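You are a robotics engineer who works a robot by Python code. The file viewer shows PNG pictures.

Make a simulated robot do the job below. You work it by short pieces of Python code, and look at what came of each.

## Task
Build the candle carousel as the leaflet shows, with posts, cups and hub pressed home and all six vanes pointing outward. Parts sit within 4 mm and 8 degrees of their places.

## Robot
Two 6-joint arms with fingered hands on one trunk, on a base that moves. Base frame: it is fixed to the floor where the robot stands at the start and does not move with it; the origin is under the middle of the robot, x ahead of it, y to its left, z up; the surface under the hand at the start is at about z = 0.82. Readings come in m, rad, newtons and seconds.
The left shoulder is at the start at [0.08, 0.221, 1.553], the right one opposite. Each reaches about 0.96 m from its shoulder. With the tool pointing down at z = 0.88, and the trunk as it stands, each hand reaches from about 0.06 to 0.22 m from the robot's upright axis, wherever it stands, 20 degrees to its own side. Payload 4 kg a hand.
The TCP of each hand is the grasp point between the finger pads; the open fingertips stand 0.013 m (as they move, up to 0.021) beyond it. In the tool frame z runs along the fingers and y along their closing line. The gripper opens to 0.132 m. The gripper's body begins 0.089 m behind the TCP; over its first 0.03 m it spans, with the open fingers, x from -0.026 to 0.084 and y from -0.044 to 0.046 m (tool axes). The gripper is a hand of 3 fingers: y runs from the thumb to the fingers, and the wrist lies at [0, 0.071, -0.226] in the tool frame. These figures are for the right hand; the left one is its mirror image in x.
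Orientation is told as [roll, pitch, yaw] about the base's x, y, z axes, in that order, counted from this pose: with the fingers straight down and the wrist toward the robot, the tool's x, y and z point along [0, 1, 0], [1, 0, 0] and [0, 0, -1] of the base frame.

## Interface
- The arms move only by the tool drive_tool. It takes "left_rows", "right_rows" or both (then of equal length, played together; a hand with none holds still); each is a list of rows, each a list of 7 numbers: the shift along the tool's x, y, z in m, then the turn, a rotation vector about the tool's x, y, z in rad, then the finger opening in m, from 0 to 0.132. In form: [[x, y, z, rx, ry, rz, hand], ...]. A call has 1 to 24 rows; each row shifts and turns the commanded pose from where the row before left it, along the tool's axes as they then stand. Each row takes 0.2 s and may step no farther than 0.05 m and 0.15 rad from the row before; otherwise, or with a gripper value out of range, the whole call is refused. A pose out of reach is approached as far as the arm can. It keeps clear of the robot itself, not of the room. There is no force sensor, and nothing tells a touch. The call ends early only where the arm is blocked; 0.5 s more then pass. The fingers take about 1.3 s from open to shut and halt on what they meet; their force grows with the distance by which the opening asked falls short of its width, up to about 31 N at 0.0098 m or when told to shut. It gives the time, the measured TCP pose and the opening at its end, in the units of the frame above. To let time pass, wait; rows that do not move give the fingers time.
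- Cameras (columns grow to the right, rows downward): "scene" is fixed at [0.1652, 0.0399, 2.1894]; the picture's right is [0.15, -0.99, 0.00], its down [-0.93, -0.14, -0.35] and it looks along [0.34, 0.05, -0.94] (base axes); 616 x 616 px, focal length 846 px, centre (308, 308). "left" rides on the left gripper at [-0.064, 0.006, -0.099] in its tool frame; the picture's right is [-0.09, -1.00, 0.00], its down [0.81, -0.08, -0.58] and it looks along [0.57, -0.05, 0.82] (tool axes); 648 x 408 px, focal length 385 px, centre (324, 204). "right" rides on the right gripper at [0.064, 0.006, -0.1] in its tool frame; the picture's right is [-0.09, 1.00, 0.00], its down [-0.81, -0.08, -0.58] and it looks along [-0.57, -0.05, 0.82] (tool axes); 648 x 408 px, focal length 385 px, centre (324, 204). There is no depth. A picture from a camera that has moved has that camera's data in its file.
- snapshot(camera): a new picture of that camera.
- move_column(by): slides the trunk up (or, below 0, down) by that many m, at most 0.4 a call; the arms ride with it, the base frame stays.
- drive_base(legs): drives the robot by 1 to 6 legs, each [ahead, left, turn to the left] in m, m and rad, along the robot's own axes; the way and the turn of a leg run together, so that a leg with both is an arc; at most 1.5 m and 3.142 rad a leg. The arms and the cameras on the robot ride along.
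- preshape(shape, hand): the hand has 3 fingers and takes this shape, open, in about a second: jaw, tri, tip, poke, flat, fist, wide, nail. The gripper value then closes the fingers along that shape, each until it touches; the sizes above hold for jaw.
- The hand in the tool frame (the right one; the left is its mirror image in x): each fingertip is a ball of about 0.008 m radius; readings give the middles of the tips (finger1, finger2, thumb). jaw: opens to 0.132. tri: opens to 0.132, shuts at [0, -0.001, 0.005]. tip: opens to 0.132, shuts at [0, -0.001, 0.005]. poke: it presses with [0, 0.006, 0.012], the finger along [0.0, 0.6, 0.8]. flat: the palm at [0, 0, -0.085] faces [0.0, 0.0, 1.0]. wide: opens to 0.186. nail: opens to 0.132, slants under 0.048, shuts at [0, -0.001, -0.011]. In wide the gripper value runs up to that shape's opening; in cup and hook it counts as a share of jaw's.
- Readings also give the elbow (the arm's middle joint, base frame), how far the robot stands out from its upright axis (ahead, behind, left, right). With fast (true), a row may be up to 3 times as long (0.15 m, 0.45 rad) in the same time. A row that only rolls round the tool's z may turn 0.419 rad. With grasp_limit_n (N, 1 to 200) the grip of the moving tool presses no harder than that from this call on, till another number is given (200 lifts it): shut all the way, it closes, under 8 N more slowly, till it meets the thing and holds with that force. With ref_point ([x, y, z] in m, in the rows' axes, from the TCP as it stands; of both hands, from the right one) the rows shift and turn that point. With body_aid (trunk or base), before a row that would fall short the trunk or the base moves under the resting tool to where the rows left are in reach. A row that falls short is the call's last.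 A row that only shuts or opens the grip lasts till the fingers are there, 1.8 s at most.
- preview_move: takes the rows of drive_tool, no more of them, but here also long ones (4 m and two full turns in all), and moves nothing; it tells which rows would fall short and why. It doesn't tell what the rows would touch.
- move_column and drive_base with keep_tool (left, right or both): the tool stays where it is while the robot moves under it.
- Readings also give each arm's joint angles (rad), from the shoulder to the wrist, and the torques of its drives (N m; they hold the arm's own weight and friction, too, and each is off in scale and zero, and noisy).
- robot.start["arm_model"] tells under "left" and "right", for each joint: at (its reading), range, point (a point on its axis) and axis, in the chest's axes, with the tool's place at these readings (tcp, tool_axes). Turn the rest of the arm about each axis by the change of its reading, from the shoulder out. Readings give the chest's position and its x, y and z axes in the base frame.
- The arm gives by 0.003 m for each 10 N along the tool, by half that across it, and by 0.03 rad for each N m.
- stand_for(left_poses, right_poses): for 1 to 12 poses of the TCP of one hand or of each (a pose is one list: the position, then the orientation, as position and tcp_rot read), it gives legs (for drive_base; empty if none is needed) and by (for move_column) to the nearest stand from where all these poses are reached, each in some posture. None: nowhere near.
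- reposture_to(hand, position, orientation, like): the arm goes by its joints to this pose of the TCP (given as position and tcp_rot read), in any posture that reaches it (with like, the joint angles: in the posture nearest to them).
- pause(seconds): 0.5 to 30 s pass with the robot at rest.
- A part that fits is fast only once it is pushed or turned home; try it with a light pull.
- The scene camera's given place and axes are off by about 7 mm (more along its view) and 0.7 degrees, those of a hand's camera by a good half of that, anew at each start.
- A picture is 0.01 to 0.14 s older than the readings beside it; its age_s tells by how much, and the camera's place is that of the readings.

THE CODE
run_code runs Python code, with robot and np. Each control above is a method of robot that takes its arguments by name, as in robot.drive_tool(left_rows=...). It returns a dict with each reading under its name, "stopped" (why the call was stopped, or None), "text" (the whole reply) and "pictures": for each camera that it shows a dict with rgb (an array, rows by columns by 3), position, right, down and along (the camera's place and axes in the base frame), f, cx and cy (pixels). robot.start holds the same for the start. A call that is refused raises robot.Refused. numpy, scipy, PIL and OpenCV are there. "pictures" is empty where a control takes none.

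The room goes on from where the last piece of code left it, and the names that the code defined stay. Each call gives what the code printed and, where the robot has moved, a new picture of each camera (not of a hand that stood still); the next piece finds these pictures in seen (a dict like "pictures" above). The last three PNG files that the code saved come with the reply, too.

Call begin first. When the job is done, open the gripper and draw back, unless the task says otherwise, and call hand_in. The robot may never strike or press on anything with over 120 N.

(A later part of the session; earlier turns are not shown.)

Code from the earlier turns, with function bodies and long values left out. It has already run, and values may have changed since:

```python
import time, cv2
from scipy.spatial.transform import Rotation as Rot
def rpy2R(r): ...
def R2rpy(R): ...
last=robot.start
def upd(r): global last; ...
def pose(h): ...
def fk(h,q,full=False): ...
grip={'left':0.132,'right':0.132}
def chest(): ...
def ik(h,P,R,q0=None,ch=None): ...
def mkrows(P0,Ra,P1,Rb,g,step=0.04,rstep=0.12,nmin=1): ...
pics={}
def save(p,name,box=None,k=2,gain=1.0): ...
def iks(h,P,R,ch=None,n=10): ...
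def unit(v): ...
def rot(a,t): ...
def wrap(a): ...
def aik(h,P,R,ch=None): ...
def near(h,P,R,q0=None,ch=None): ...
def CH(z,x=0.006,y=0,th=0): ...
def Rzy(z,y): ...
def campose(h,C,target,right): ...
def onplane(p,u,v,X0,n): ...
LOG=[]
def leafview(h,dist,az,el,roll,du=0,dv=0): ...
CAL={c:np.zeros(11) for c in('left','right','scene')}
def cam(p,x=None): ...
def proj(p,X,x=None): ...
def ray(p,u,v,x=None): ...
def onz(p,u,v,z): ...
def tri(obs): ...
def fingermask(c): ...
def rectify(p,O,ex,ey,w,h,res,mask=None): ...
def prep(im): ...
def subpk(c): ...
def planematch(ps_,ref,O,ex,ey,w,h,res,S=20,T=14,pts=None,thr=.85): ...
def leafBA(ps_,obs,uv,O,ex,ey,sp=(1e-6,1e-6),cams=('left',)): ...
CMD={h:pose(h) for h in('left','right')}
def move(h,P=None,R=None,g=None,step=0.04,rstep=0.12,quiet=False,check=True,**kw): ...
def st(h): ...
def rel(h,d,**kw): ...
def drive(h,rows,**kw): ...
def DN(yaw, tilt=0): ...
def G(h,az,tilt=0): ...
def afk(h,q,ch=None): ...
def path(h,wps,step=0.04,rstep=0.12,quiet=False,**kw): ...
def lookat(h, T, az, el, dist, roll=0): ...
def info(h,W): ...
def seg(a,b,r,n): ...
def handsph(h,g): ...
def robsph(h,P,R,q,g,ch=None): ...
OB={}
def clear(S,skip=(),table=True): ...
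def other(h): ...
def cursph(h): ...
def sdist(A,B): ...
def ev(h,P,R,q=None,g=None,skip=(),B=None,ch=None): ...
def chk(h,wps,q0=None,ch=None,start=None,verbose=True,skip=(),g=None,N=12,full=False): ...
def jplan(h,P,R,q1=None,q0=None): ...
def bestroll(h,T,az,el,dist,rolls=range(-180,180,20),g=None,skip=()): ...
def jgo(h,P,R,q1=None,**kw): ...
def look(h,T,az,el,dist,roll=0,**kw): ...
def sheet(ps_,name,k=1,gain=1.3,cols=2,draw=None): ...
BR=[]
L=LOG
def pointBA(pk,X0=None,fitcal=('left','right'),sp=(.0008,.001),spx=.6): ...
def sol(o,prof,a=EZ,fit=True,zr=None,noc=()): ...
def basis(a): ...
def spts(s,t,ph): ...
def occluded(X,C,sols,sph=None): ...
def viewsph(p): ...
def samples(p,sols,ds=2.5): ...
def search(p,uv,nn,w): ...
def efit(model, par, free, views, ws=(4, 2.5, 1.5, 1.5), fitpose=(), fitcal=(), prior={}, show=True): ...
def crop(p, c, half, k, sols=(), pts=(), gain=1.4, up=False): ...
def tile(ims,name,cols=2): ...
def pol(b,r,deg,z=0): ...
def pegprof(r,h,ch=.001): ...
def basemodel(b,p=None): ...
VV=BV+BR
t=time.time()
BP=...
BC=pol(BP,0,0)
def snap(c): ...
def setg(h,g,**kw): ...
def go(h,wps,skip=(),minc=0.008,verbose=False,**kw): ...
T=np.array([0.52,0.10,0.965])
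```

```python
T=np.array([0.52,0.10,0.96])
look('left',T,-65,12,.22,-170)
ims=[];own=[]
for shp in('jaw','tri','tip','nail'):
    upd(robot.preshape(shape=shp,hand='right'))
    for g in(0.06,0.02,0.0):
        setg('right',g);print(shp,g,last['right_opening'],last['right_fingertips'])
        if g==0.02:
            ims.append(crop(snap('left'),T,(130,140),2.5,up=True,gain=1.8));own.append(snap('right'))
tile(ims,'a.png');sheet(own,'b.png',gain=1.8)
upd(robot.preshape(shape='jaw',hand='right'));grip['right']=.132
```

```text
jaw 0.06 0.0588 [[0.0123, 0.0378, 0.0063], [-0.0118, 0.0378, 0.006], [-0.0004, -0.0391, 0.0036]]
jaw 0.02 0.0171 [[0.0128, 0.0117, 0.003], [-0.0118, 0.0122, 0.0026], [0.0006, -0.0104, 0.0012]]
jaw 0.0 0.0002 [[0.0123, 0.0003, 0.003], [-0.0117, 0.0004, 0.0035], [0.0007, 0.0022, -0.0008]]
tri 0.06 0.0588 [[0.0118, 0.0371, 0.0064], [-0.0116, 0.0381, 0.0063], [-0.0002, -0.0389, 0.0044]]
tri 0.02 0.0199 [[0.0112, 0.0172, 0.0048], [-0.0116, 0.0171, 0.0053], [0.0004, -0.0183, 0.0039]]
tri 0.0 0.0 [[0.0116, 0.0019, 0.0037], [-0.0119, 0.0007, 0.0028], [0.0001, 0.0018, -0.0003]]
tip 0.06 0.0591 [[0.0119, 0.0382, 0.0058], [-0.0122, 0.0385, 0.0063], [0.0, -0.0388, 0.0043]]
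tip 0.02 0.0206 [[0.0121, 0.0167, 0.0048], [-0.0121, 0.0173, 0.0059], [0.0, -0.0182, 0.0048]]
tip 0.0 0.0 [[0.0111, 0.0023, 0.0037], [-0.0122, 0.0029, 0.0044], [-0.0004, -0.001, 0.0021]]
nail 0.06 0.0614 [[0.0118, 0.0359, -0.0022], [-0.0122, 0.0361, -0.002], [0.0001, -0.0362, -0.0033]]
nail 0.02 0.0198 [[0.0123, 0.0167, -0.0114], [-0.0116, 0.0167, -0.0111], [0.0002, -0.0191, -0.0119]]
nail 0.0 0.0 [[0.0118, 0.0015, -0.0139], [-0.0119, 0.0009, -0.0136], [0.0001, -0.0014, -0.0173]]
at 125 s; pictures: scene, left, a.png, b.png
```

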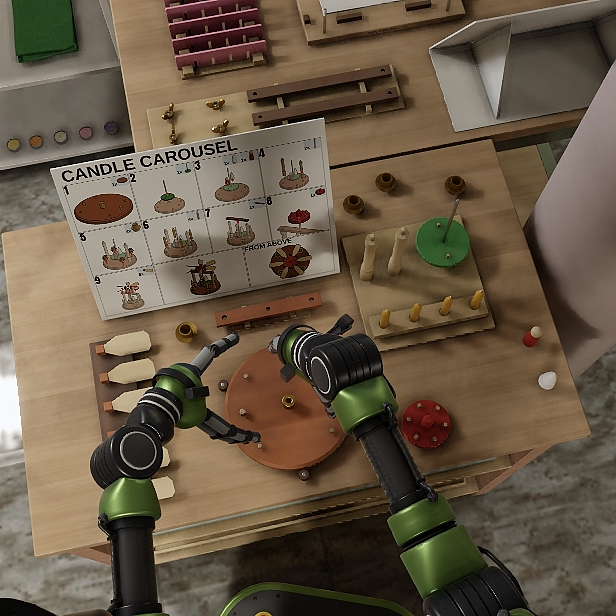

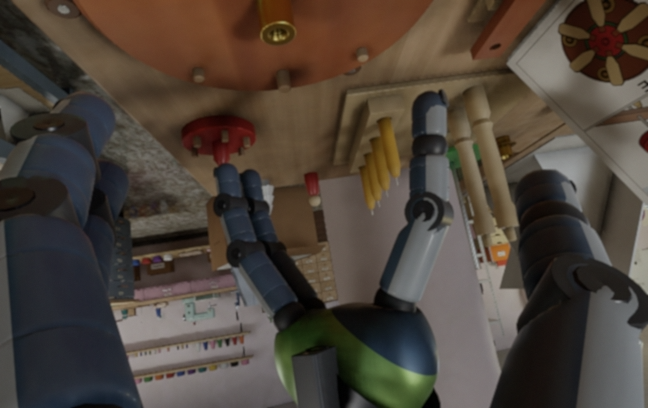

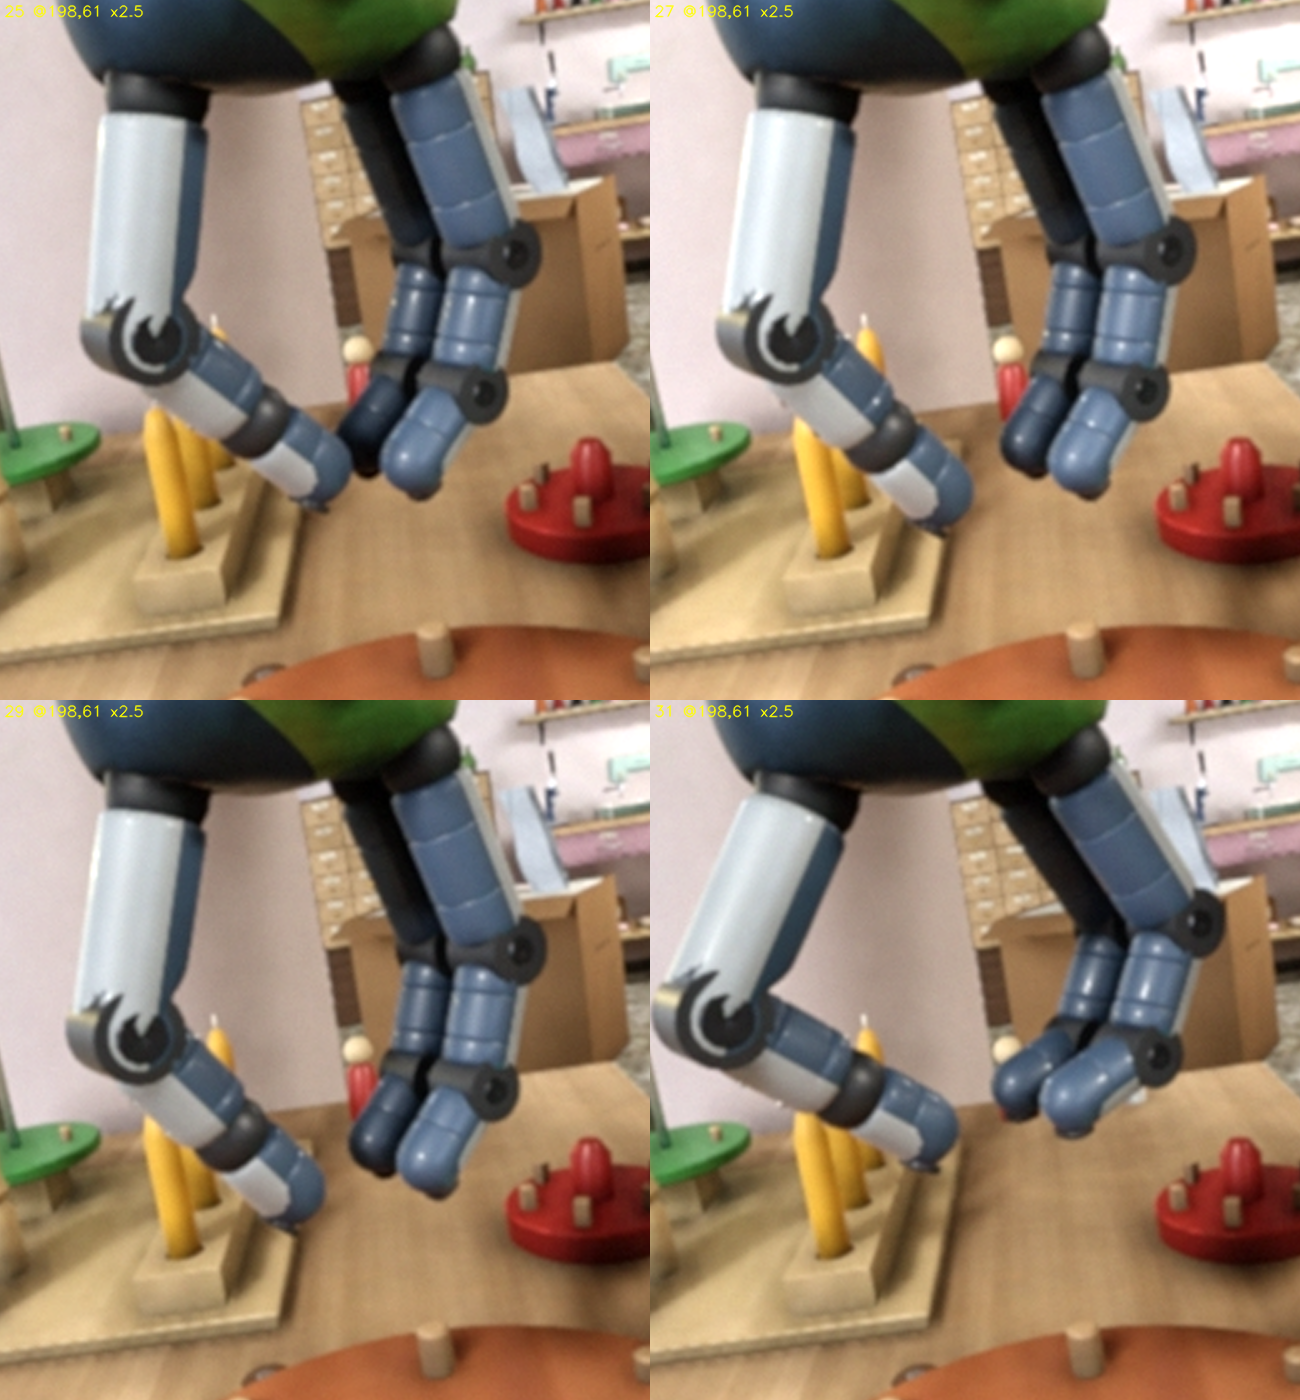

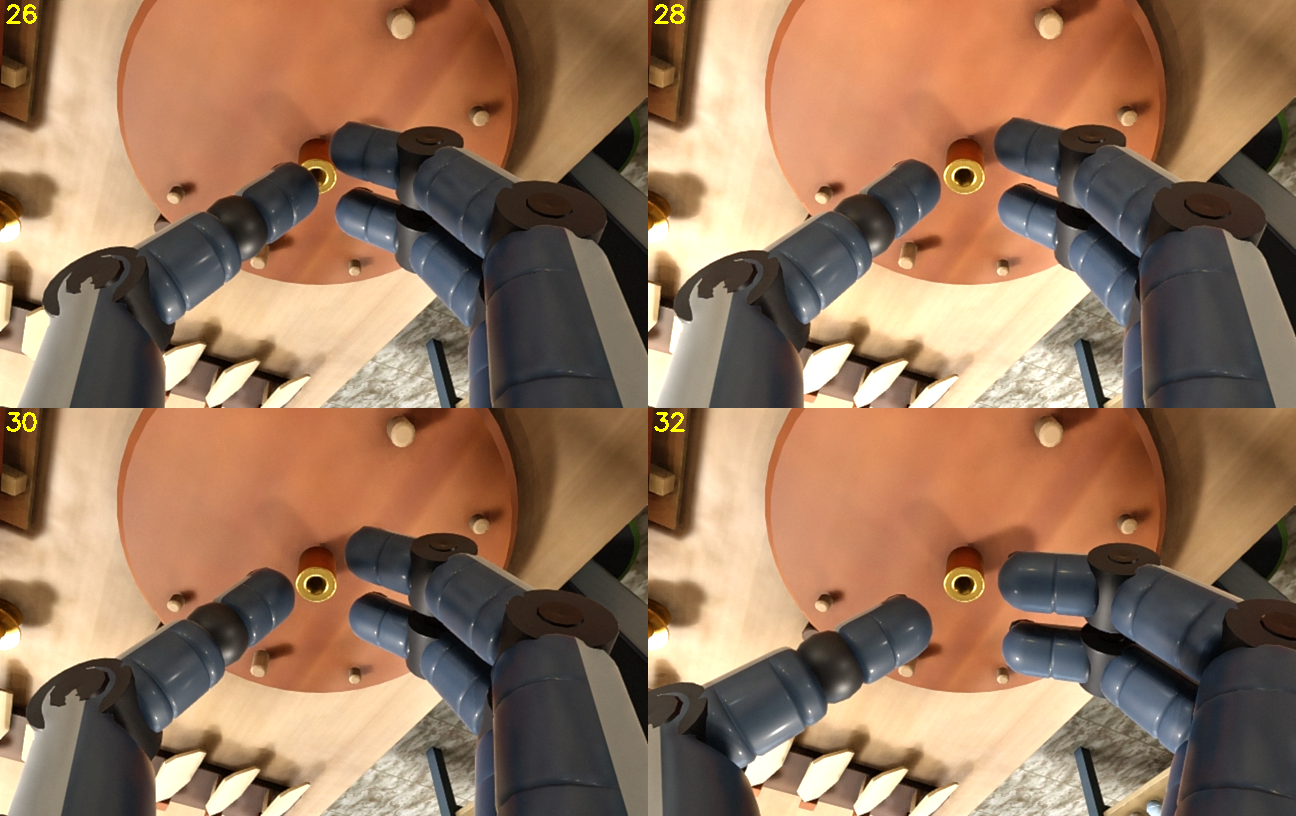

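```python
LPARK=(np.array([0.447,0.357,0.99]),LOG[15]['left_pose'][1]);U,_,Vt=np.linalg.svd(LPARK[1])
go('left',[LPARK])
TR=np.array([0.75,-0.06,0.92])
TV=[]
for a in((TR,10,40,.36,0),(TR,-20,35,.33,0),(TR,35,40,.34,0),(TR+[-.02,0,0],0,65,.3,0)):
    try: TV.append(look('right',*a));print(a,TV[-1]['id'])
    except Exception as e: print(a,e)
sheet(TV,'a.png',k=1.25,gain=1.3)
```

```text
left t 126.8 P [0.4459 0.3606 0.9888] err mm [-1.1  3.6 -1.2] mrad [-0.  2.  2.] open 0.1318 q [ 0.7  -0.17  1.87  0.78 -1.12  2.59] cz 1.5526
(array([ 0.75, -0.06,  0.92]), 10, 40, 0.36, 0) 33
(array([ 0.75, -0.06,  0.92]), -20, 35, 0.33, 0) 34
(array([ 0.75, -0.06,  0.92]), 35, 40, 0.34, 0) 35
(array([ 0.73, -0.06,  0.92]), 0, 65, 0.3, 0) 36
at 147 s; pictures: scene, right, left, a.png
```

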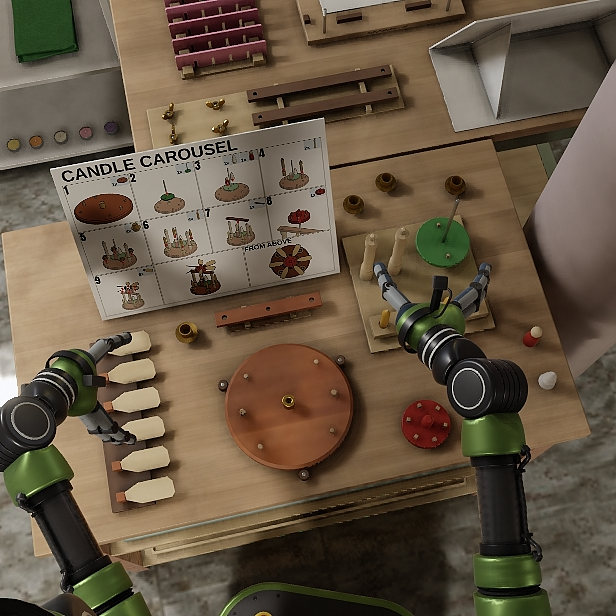

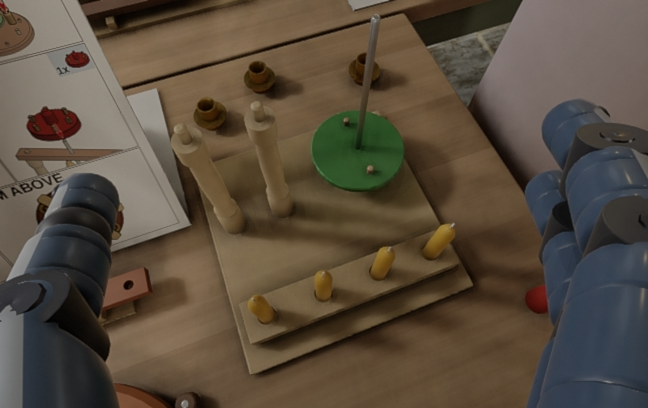

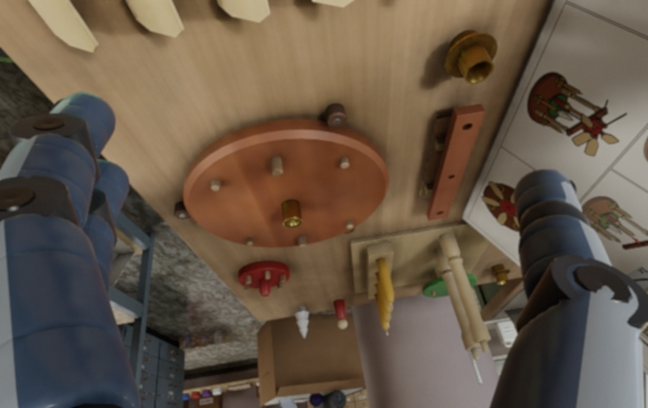

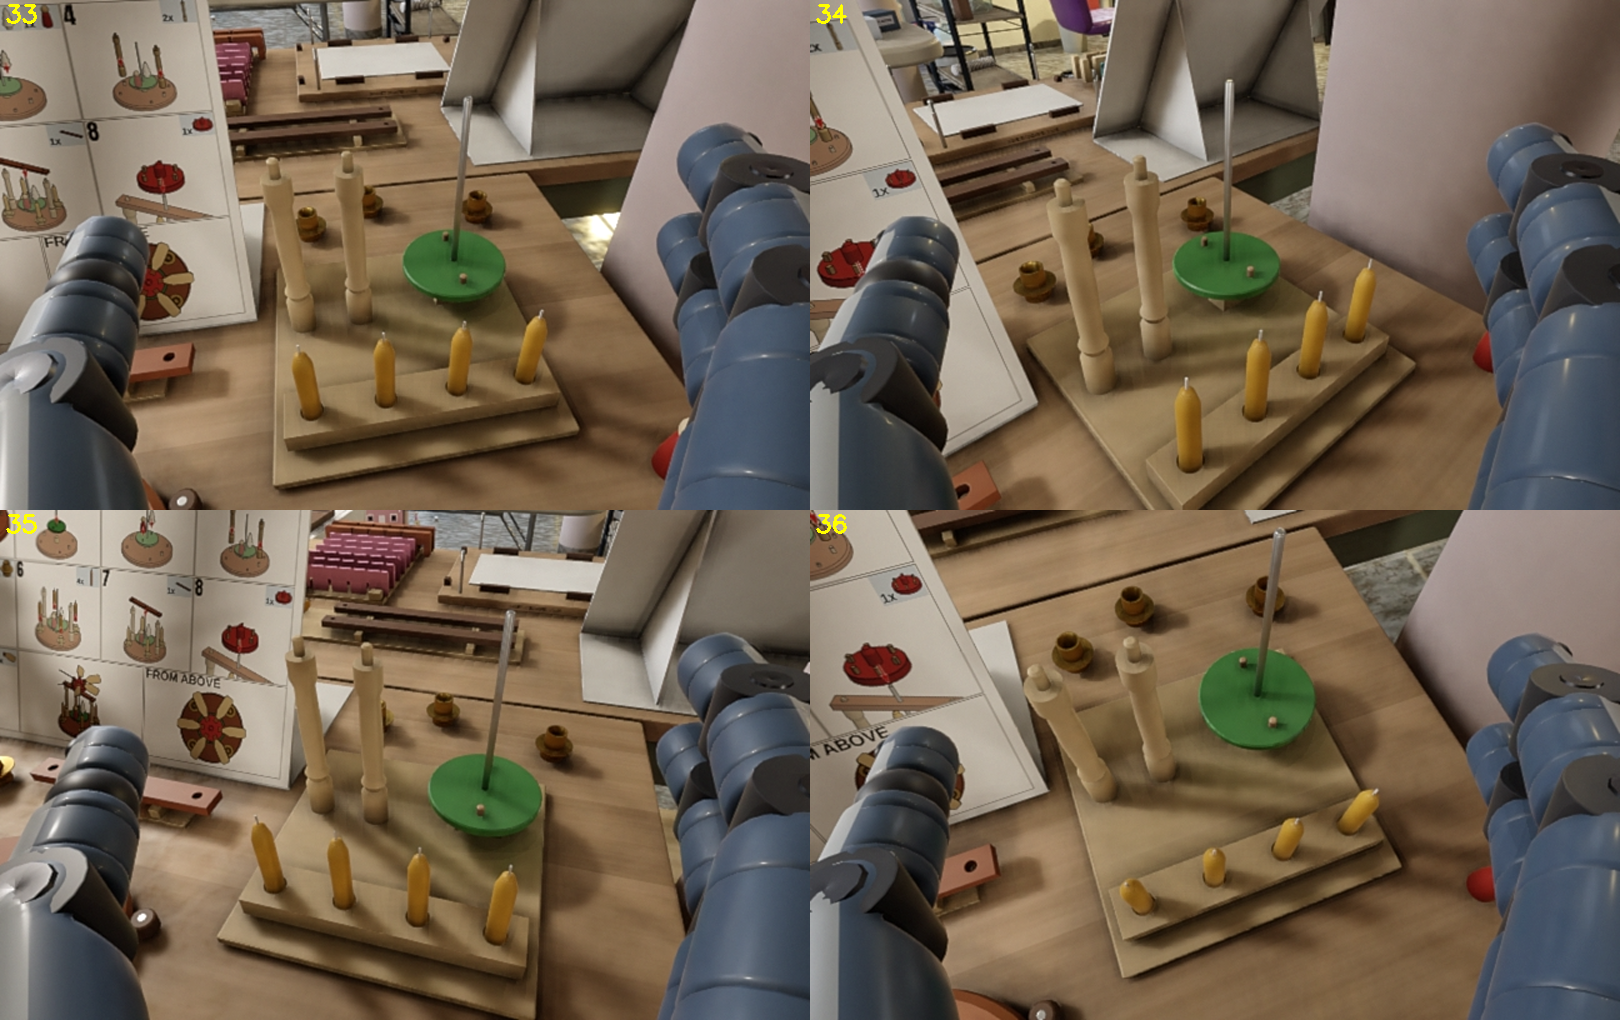

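```python
def sp(ids,pts,k=1.25,cols=2):
    o=[]
    for x,y in pts:
        i=int(y//(408*k))*cols+int(x//(648*k));o.append((ids[i],(x%(648*k)+.5)/k-.5,(y%(408*k)+.5)/k-.5))
    return o
I=[33,34,35,36]
pk={'stop':[(468,98),(1229,82),(511,613),(1280,531)],'sfoot':[(455,259),(1227,259),(486,787),(1257,694)],
'p1':[(273,159),(1061,182),(297,639),(1036,668)],'p2':[(347,153),(1139,158),(366,646),(1131,642)],
'dn':[(463,276),(1251,269),(480,807),(1273,719)],'df':[(445,235),(1204,240),(1243,660)],
'c0':[(298,346),(1186,379),(255,817)],'c1':[(384,333),(1260,331),(335,833)],'c2':[(464,322),(1320,291),(420,848)],'c3':[(542,310),(1370,259),(511,866)],
'A':[(307,212),(1031,267),(1067,639)],'B':[(442,698),(1132,593)],'C':[(477,196),(556,731),(1199,203)],'tray':[(274,485),(218,938),(1123,975)],
'p1b':[(303,324),(1100,383),(321,805),(1103,790)],'p2b':[(360,316),(1157,352),(375,816),(1163,771)],'h0':[(311,411),(1189,463),(274,885),(1141,903)],'h3':[(524,377),(1355,335),(494,936),(1350,824)]}
pk={k:sp(I,v) for k,v in pk.items()}
_,dps,T1=pointBA(pk,fitcal=())
for i in dps: L[i]['dp']=dps[i]
for k in T1: print(k,T1[k])
tile([crop(L[34],(T1['p2']+T1['p2b'])/2,(100,110),4.5),crop(L[35],T1['c1']-[0,0,.03],(100,110),4.5)],'a.png')
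```

```text
rms 0.6604178619911631 []
stop [ 0.8191 -0.0953  1.0126]
sfoot [ 0.8188 -0.0954  0.8606]
p1 [0.7499 0.0294 0.9885]
p2 [ 0.7666 -0.0178  0.9889]
dn [ 0.7901 -0.1055  0.8674]
df [ 0.8473 -0.0835  0.8654]
c0 [ 0.6566 -0.0113  0.9142]
c1 [ 0.6765 -0.0614  0.9137]
c2 [ 0.6958 -0.1109  0.9142]
c3 [ 0.7151 -0.161   0.9142]
A [0.8827 0.0706 0.8484]
B [0.9364 0.0182 0.8474]
C [ 0.9443 -0.1093  0.8496]
tray [0.6102 0.0032 0.8201]
p1b [0.7483 0.0309 0.8248]
p2b [ 0.7666 -0.0169  0.8234]
h0 [ 0.6564 -0.0098  0.8408]
h3 [ 0.713  -0.1612  0.843 ]
at 147 s; pictures: a.png
```

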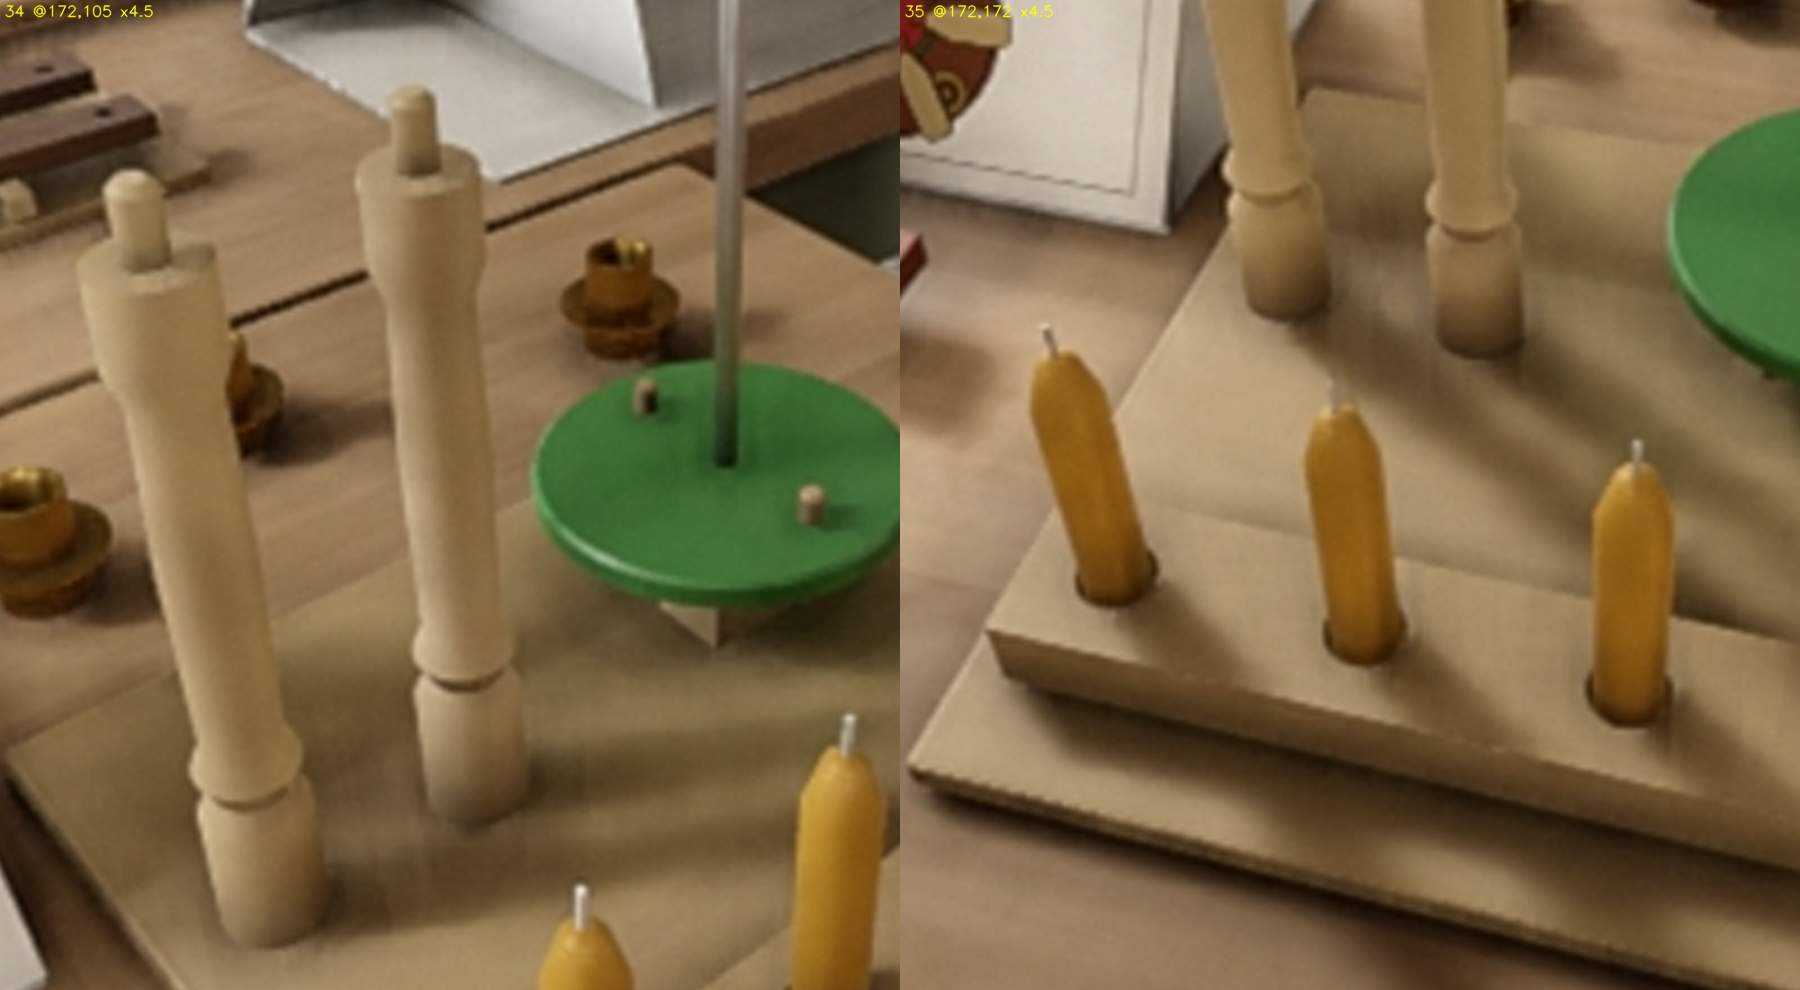

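```python
def ax(q,k=''): return unit([q.get(k+'a',0),q.get(k+'b',0),1])
def xyz(q,k=''): return np.array([q[k+'x'],q[k+'y'],q[k+'z']])
def rotor(o,a,th,q,tip=True):
    e1,e2=basis(a);d=np.cos(th)*e1+np.sin(th)*e2
    S=[sol(o,[(-q['dt'],0),(-q['dt'],q['dR']-.001),(-q['dt']+.001,q['dR']),(-.001,q['dR']),(0,q['dR']-.001),(0,0)],a),
       sol(o,[(0,q['sr']),(q['sh']-.001,q['sr']),(q['sh'],q['sr']-.001),(q['sh'],0)],a)]
    S+=[sol(o+sg*q['dP']*d,pegprof(q['dpr'],q['dph'],.0007),a) for sg in(1,-1)]
    return S
def postprof(q): return [(0,0),(0,q['fr']),(q['f1'],q['fr']),(q['f2'],q['gr']),(q['f3'],q['rr']),(q['f4'],q['pr']),(q['h1'],q['pr2']),(q['h2'],q['hr']),(q['H'],q['hr']),(q['H'],q['nr']),(q['H']+q['nh']-.0015,q['nr']),(q['H']+q['nh'],q['nr']-.001),(q['H']+q['nh'],0)]
def candprof(q): return [(0,0),(0,q['cr']),(q['c1'],q['cr']),(q['c2'],q['ct']),(q['c2'],.0008),(q['c3'],.0008),(q['c3'],0)]
Q=dict(dt=.006,dR=.048,sr=.003,sh=.152,dP=.030,dpr=.003,dph=.007,fr=.011,f1=.028,f2=.033,gr=.0085,f3=.038,rr=.0105,f4=.045,pr=.0085,pr2=.0085,h1=.125,h2=.135,hr=.0105,H=.152,nr=.004,nh=.013,cr=.0065,c1=.072,c2=.083,ct=.003,c3=.09)
Q.update(rx=.8189,ry=-.0954,rz=.8606,ra=0,rb=0,rth=BP['th'],p1x=.7495,p1y=.03,p2x=.7666,p2y=-.0175,pz=.824,kz=.824)
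for i in range(4): Q['k%dx'%i],Q['k%dy'%i]=T1['c%d'%i][:2]
def traymodel(q,p=None):
    S=rotor(xyz(q,'r'),ax(q,'r'),q['rth'],q)
    S+=[sol([q[k+'x'],q[k+'y'],q['pz']],postprof(q)) for k in('p1','p2')]
    S+=[sol([q['k%dx'%i],q['k%dy'%i],q['kz']],candprof(q),zr=(.024,1)) for i in range(4)]
    return S
fr=[k for k in Q if k!='kz']
Q=efit(traymodel,Q,fr,TV,ws=(3,2.5,2,1.5,1.5),fitpose=TV,prior={k:.003 for k in fr if k not in('ra','rb','rth')})
tile([crop(p,TR-[0,0,.0],(150,160),2.8,traymodel(Q)) for p in TV],'a.png')
```

```text
n [774, 864, 784, 694] med [0.24, 0.24, 0.27, 0.31]
dt=9.11(0.32) dR=46.41(0.16) sr=2.89(0.04) sh=153.42(0.53) dP=30.26(0.19) dpr=3.06(0.11) dph=7.22(0.27) fr=11.21(0.08) f1=30.41(0.55) f2=36.00(0.49) gr=7.98(0.30) f3=42.12(0.43) rr=10.71(0.10) f4=47.82(0.92) pr=8.84(0.10) pr2=8.60(0.09) h1=126.98(0.82) h2=132.87(0.75) hr=10.58(0.06) H=150.94(0.46) nr=3.82(0.06) nh=14.34(0.15) cr=6.83(0.04) c1=72.31(0.77) c2=84.93(0.71) ct=1.93(0.09) c3=90.99(0.69) rx=818.61(0.84) ry=-95.00(0.41) rz=860.94(0.87) ra=-1.18(1.99) rb=-0.88(0.71) rth=362.82(4.49) p1x=748.96(0.67) p1y=29.58(0.50) p2x=767.07(0.70) p2y=-17.50(0.44) pz=824.76(0.93) k0x=656.62(0.49) k0y=-11.51(0.44) k1x=675.84(0.52) k1y=-61.38(0.40) k2x=695.14(0.56) k2y=-111.04(0.40) k3x=714.40(0.60) k3y=-160.86(0.45)
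at 147 s; pictures: a.png
```

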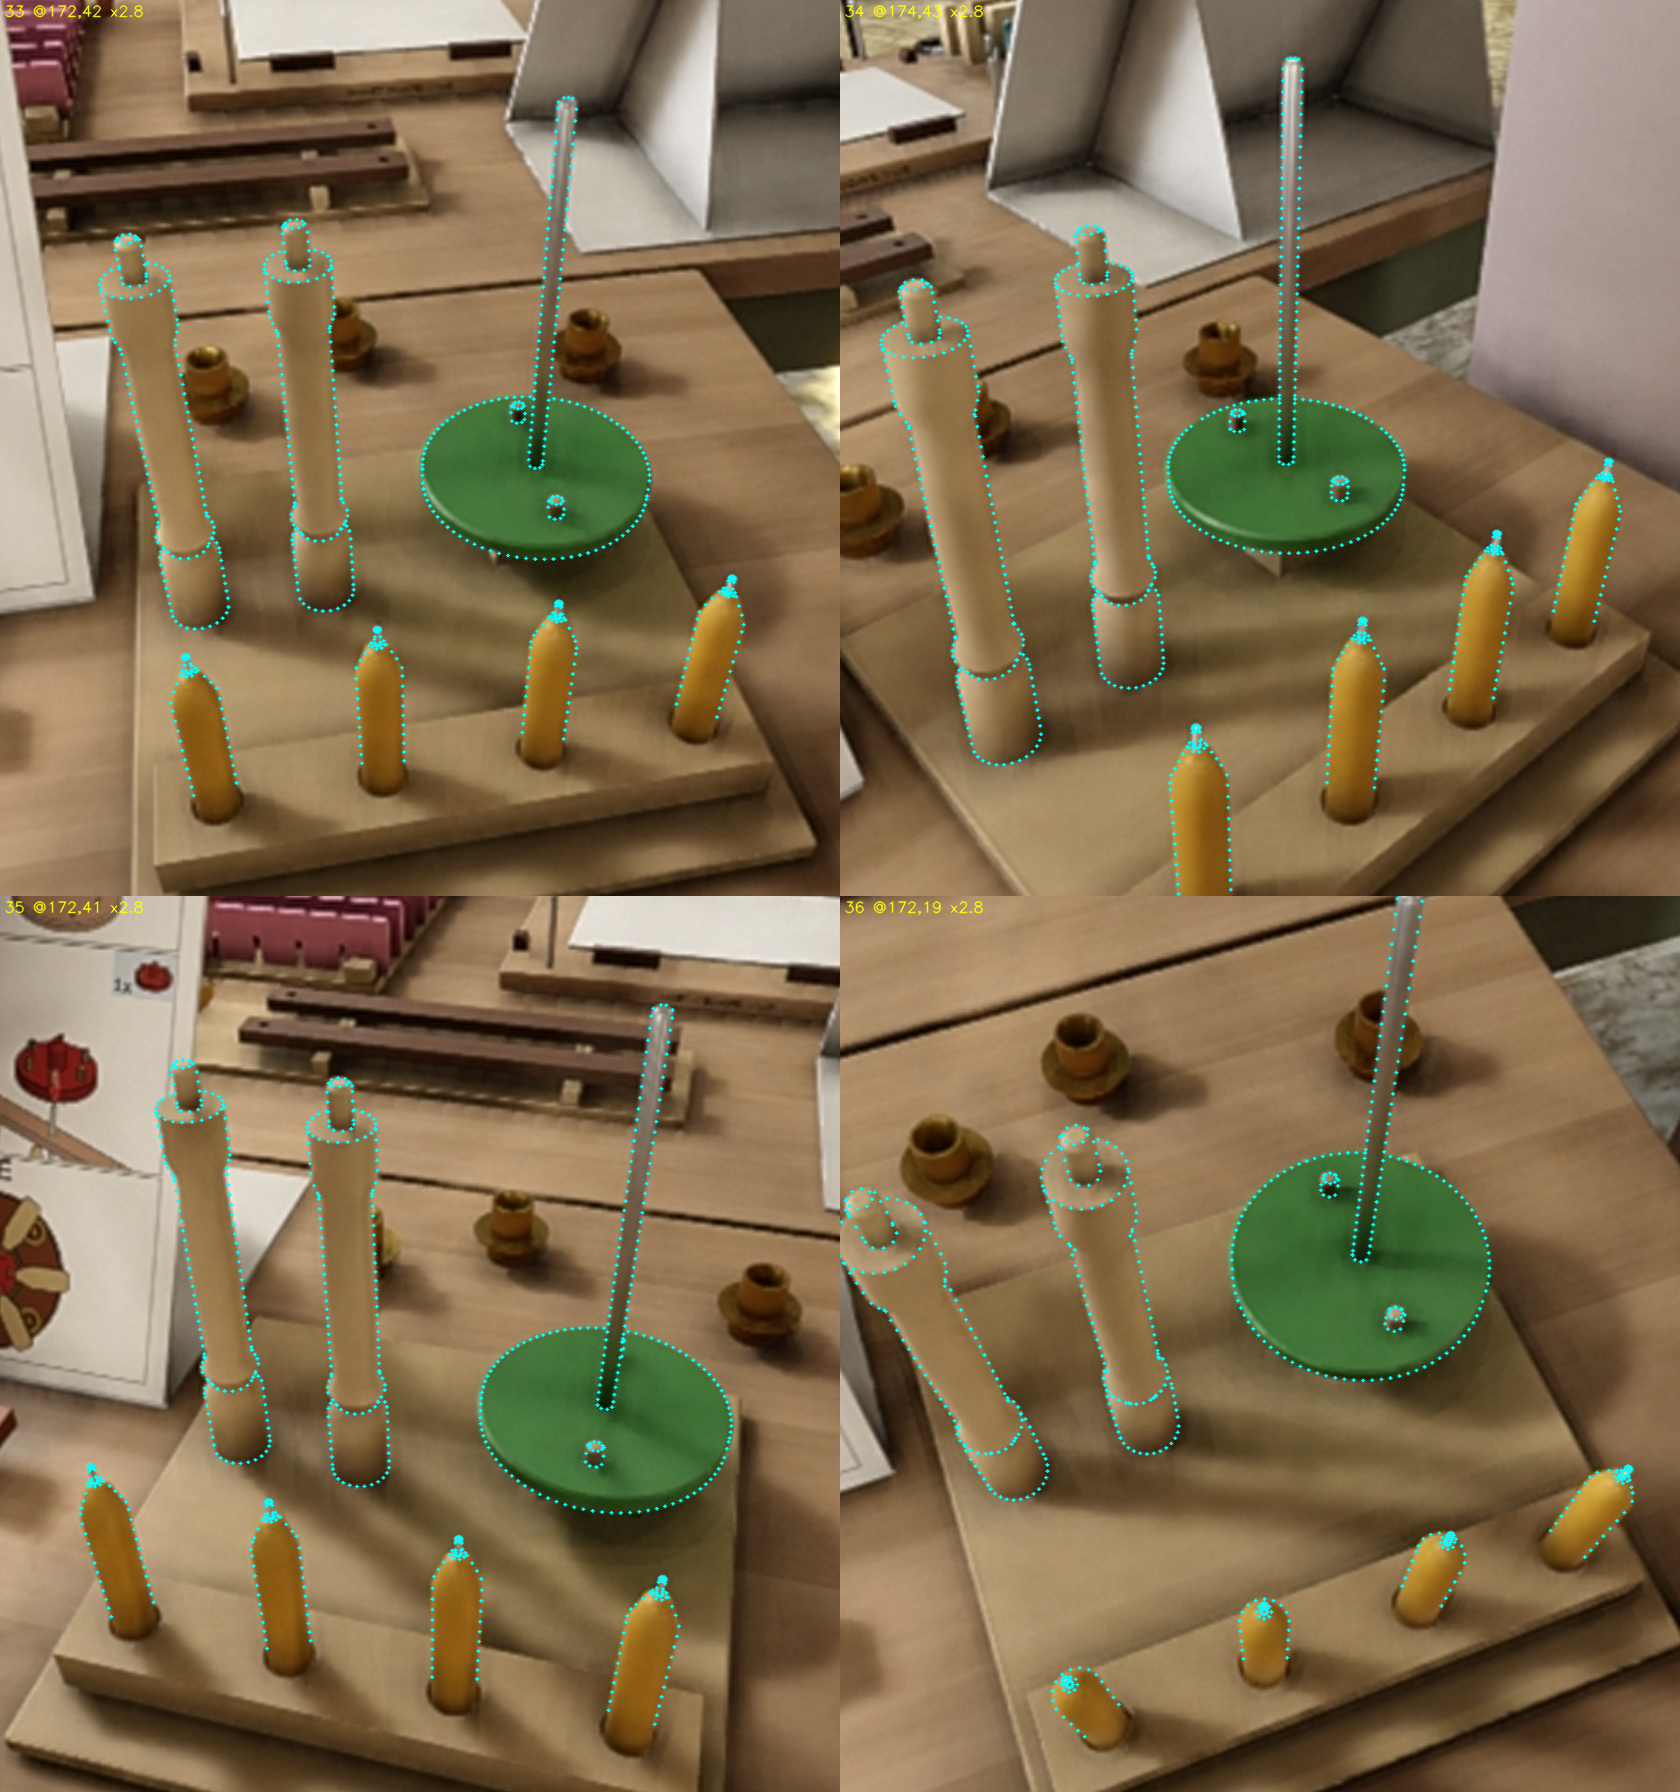

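```python
def bm2(b,p=None):
    S=basemodel(b);S[0]['noc']=();return S
b2=dict(BP);b2['h0']=-.022
b2=efit(bm2,b2,['h0'],[L[17],L[14],L[22],L[16]],ws=(6,4,2))
print(b2['z']+b2['h0'])
# pillar tangents
for i,(x,y) in zip((33,34,35,36),((700,0),(1335,0),(740,560),(1470,510))):
    o=sp(I,[(x,y)])[0];print(i,cam(L[i])[0],unit(ray(L[i],o[1],o[2])[:2]))
OB.update(base=(BP['x'],BP['y'],.106,.81,.844),bearing=(BP['x'],BP['y'],.01,.82,.866),disc=(Q['rx'],Q['ry'],.047,.82,.868),spindle=(Q['rx'],Q['ry'],.003,.82,1.015),
 post1=(Q['p1x'],Q['p1y'],.011,.82,.99),post2=(Q['p2x'],Q['p2y'],.011,.82,.99),cupA=(*T1['A'][:2],.019,.81,.85),cupB=(*T1['B'][:2],.019,.81,.85),cupC=(*T1['C'][:2],.019,.81,.85))
for i in range(4): OB['candle%d'%i]=(Q['k%dx'%i],Q['k%dy'%i],.007,.82,.915)
for d in(90,-90,45,-45,135,-135): OB['peg%d'%d]=(*pol(BP,.076 if abs(d)==90 else .084,d)[:2],.005,.84,.859)
for phi in(20,30,40,50):
    R=G('right',phi,90);P=np.array([Q['rx'],Q['ry'],.98])-.003*R[:,2]
    print(phi,ev('right',P,R,g=.06,skip=('spindle',)),ev('right',BC*[1,1,0]+[0,0,1.0],R,g=.01))
```

```text
n [400, 371, 381, 410] med [0.28, 0.3, 0.23, 0.24]
h0=-17.31(0.10)
0.8260573842008178
33 [ 0.4812 -0.1108  1.1504] [ 0.9473 -0.3205]
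34 [0.4964 0.0294 1.1073] [ 0.8478 -0.5303]
35 [ 0.5391 -0.2114  1.1372] [0.9997 0.0262]
36 [ 0.6042 -0.0633  1.1895] [ 0.8647 -0.5022]
20 (None, -9, (-9, 'reach')) (array([-0.7107, -0.0712,  1.2111, -0.6999,  0.5381,  2.1962]), 0.8058097968391476, (0.111, 'bearing'))
30 (None, -9, (-9, 'reach')) (array([-0.5783, -0.0605,  1.2   ,  2.0771, -0.7559, -0.6517]), 0.7852882248798538, (0.111, 'bearing'))
40 (None, -9, (-9, 'reach')) (array([-0.4595, -0.0165,  1.1524,  1.8697, -1.0029, -0.5206]), 0.9926775781009372, (0.104, 'hub'))
50 (None, -9, (-9, 'reach')) (array([-0.3652,  0.0583,  1.0658,  1.7337, -1.2425, -0.4716]), 0.7646770163991325, (0.087, 'hub'))
at 147 s; pictures: none, as the robot has not moved
```

```python
TZ=0.818
for cz in(1.40,1.35,1.30,1.25):
  for phi in(20,35):
    R=G('right',phi,90);P=np.array([Q['rx'],Q['ry'],.98])-.003*R[:,2];q0=np.array([0,0.3,1.2,1.6,-.7,0])
    print(cz,phi,ev('right',P,R,q0,g=.06,skip=('spindle',),ch=CH(cz)),ev('right',BC*[1,1,0]+[0,0,1.0],R,q0,g=.01,ch=CH(cz)))
print(near('left',*CMD['left']),near('right',*CMD['right']))
for q in([0.8,0.0,2.2,0.8,-1.1,2.5],[0.8,0.1,2.0,0.8,-.8,2.5]): print(afk('left',np.array(q)))
```

```text
1.4 20 (array([ 0.0342,  0.5348,  0.7925,  1.6966, -1.0965, -0.2701]), 0.7575781680661078, (0.026, 'candle3')) (array([-0.7242, -0.21  ,  1.8128,  1.4642, -0.3247,  0.1124]), 0.7528219203356223, (0.111, 'bearing'))
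1.4 35 (None, -9, (-9, 'reach')) (array([-0.5263, -0.1841,  1.7895,  1.5322, -0.7834,  0.0545]), 0.7761012236502154, (0.11, 'peg-135'))
1.35 20 (array([ 0.0342,  0.4824,  1.0296,  1.6001, -1.0822, -0.0623]), 0.9249486075372977, (0.026, 'candle3')) (array([-0.7242, -0.2102,  1.9584,  1.0768, -0.3686,  0.5236]), 0.6071900056544937, (0.111, 'bearing'))
1.35 35 (array([ 0.1063,  0.684 ,  0.6839,  1.6018, -1.4184, -0.2015]), 0.5887188304961484, (0.023, 'candle3')) (array([-0.5263, -0.184 ,  1.9348,  1.389 , -0.7995,  0.2579]), 0.6307846990604258, (0.11, 'peg-135'))
1.3 20 (array([ 0.0342,  0.4676,  1.1994,  1.5177, -1.084 ,  0.1131]), 0.9230959479933571, (0.026, 'candle3')) (array([-0.7242, -0.1904,  2.0877,  0.8011, -0.4577,  0.824 ]), 0.4779141338051578, (0.111, 'bearing'))
1.3 35 (array([ 0.1063,  0.6333,  0.9229,  1.5725, -1.4153, -0.0109]), 0.591806117754383, (0.023, 'candle3')) (array([-0.5263, -0.1639,  2.0634,  1.2537, -0.8363,  0.4553]), 0.5022305728803977, (0.11, 'peg-135'))
1.25 20 (array([ 0.0342,  0.4767,  1.3305,  1.4448, -1.0966,  0.2707]), 0.910524861094987, (0.026, 'candle3')) (array([-0.7242, -0.1488,  2.2013,  0.6221, -0.5759,  1.0293]), 0.3642962372945955, (0.111, 'bearing'))
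1.25 35 (array([ 0.1063,  0.6249,  1.0831,  1.5488, -1.4169,  0.1427]), 0.5902602534349652, (0.023, 'candle3')) (array([-0.5263, -0.1225,  2.176 ,  1.1314, -0.8934,  0.6435]), 0.3896398542887005, (0.11, 'peg-135'))
(array([ 0.6735, -0.1607,  1.8565,  0.7683, -1.1043,  2.6039]), 0.3980715812275708) (array([-0.2266,  0.0479,  1.6982,  0.7102, -0.8317,  1.0712]), 0.8674758316334692)
(array([0.4998, 0.4794, 1.2102]), array([[ 0.0816, -0.8016,  0.5922],
       [-0.9967, -0.0631,  0.0519],
       [-0.0043, -0.5945, -0.8041]]), array([0.1015, 0.2493, 1.1782]), array([0.3095, 0.4632, 1.3495]))
(array([0.5505, 0.5524, 1.217 ]), array([[ 0.2568, -0.6723,  0.6943],
       [-0.9661, -0.1984,  0.1652],
       [ 0.0267, -0.7132, -0.7004]]), array([0.1275, 0.276 , 1.1839]), array([0.3463, 0.5011, 1.3246]))
at 147 s; pictures: none, as the robot has not moved
```

```python
def column(z,keep=None):
    by=z-last['chest position'][2];z0=last['chest position'][2]
    kw={} if keep is None else dict(keep_tool=keep)
    r=upd(robot.move_column(by=float(by),**kw))
    if r['stopped']: print(r['text'])
    for h in('left','right'):
        if keep not in(h,'both'): CMD[h]=(CMD[h][0]+[0,0,last['chest position'][2]-z0],CMD[h][1])
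        st(h)
    return r
qLP=np.array([0.8,0.0,2.2,0.8,-1.1,2.5])
jgo('left',*afk('left',qLP)[:2])
PHI=28;R=G('right',PHI,90);SP=np.array([Q['rx'],Q['ry'],.98])
jgo('right',SP-.12*R[:,2]+[0,0,.04],G('right',PHI,80))
column(1.35,'right')
```

```text
left t 149.3 P [0.4961 0.4805 1.2097] err mm [-3.7  1.1 -0.5] mrad [-0.  2. -1.] open 0.1318 q [ 0.82 -0.02  2.22  0.82 -1.12  2.49] cz 1.5529
right t 153.1 P [ 0.7132 -0.1537  1.0202] err mm [ 0.5 -2.4  0.2] mrad [-3. -0.  0.] open 0.1318 q [ 0.21  0.37  0.85  1.5  -1.37 -0.23] cz 1.5529
left t 156.8 P [0.4963 0.4791 1.0085] err mm [-3.5 -0.3  0.6] mrad [-0.  2. -1.] open 0.1318 q [ 0.82 -0.02  2.22  0.82 -1.12  2.49] cz 1.3506
right t 156.8 P [ 0.7126 -0.1517  1.0212] err mm [-0.1 -0.4  1.2] mrad [-5.  0. -1.] open 0.1318 q [ 0.21  0.28  1.59  1.39 -1.45  0.43] cz 1.3506
at 157 s; pictures: scene, right, left
```

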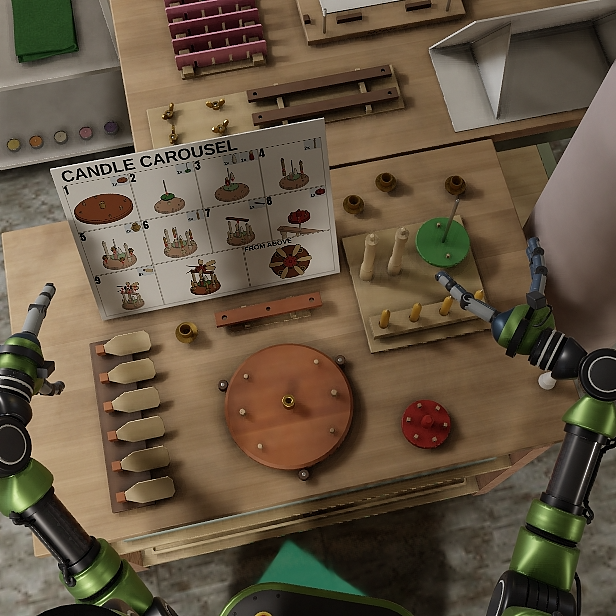

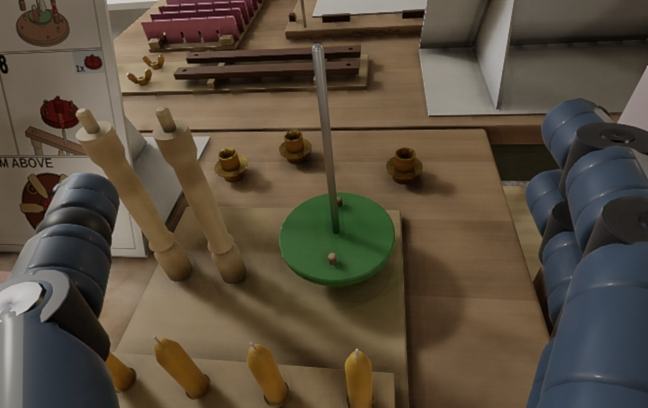

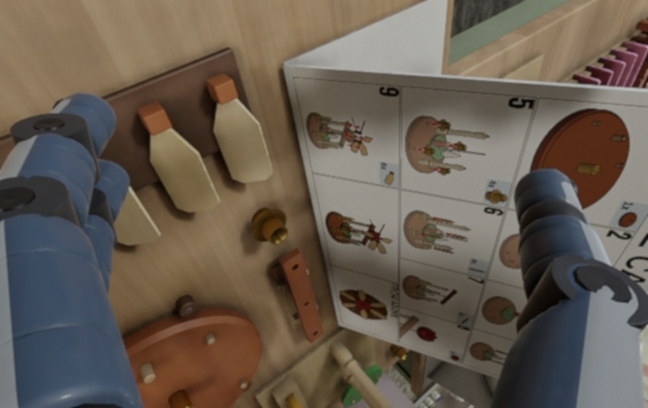

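```python
def Rcam(p):
    U,_,Vt=np.linalg.svd(np.array([p['right'],p['down'],p['along']]).T);return U@Vt
MT={}
for h in('left','right'):
    ps_=[p for p in LOG if p['cam']==h]
    t=np.array([p[h+'_pose'][1].T@(p['position']-p[h+'_pose'][0]) for p in ps_]);Rm=Rot.from_matrix([p[h+'_pose'][1].T@Rcam(p) for p in ps_]).mean()
    print(h,len(t),t.mean(0)*1e3,t.std(0)*1e3);MT[h]=(t.mean(0),Rm.as_matrix())
tm=(MT['left'][0]*[-1,1,1]+MT['right'][0])/2;print(tm)
MT['left']=(tm*[-1,1,1],MT['left'][1]);MT['right']=(tm,MT['right'][1])
def tcp(p):
    h=p['cam'];C,Rc=cam(p)[:2];t,Rm=MT[h];x=CAL[h]
    R=Rc@(Rm@Rot.from_rotvec(x[3:6]).as_matrix()).T
    return C-R@(t+Rm@x[:3]),R
for p in BR+TV:
    P,R=tcp(p);print(p['id'],(P-p['right_pose'][0])*1e3)
R=G('right',PHI,90)
setg('right',.05)
go('right',[(SP-.05*R[:,2],R)],skip=('spindle',))
p=snap('right')
q=efit(traymodel,Q,[],[p],fitpose=[p],ws=(5,3,2,1.5))
P,Rt=tcp(p);print('true-cmd',(P-CMD['right'][0])*1e3,Rot.from_matrix(Rt@R.T).as_rotvec()*1e3,'spindle in tool',Rt.T@(SP-P))
tile([crop(p,(324,204),(324,204),2,traymodel(Q))],'a.png',1)
```

```text
left 21 [ -64.756     6.6996 -101.0689] [0.7507 0.8095 1.0836]
right 16 [ 63.6728   5.3906 -98.9736] [0.7987 0.8889 0.9504]
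[ 0.0642  0.006  -0.1   ]
16 [ 0.4816 -0.1345 -1.1831]
17 [-0.2612  0.3566 -0.5364]
18 [ 0.2166 -0.6508 -0.9167]
19 [ 0.641   1.231  -1.3777]
20 [-0.3778  1.0637  0.0696]
21 [-0.3672  1.1495 -0.6459]
22 [ 1.2206  0.8544 -0.6258]
23 [ 0.071   0.1719 -0.7523]
33 [-0.9382  0.74   -1.2705]
34 [ 0.714   1.4056 -0.9956]
35 [ 1.3191  0.8276 -0.573 ]
36 [ 0.5362  0.7151 -0.328 ]
right t 160.2 P [ 0.7724 -0.1195  0.9817] err mm [-2.1 -1.   1.7] mrad [-5.  1. -2.] open 0.0503 q [ 0.13  0.42  1.15  1.57 -1.31 -0.01] cz 1.3506
n [607] med [0.34]
true-cmd [ 0.0934 -0.4761 -0.5516] [-5.9265 -2.9681  0.2548] spindle in tool [ 0.0006 -0.0004  0.0501]
at 160 s; pictures: scene, right, a.png
```

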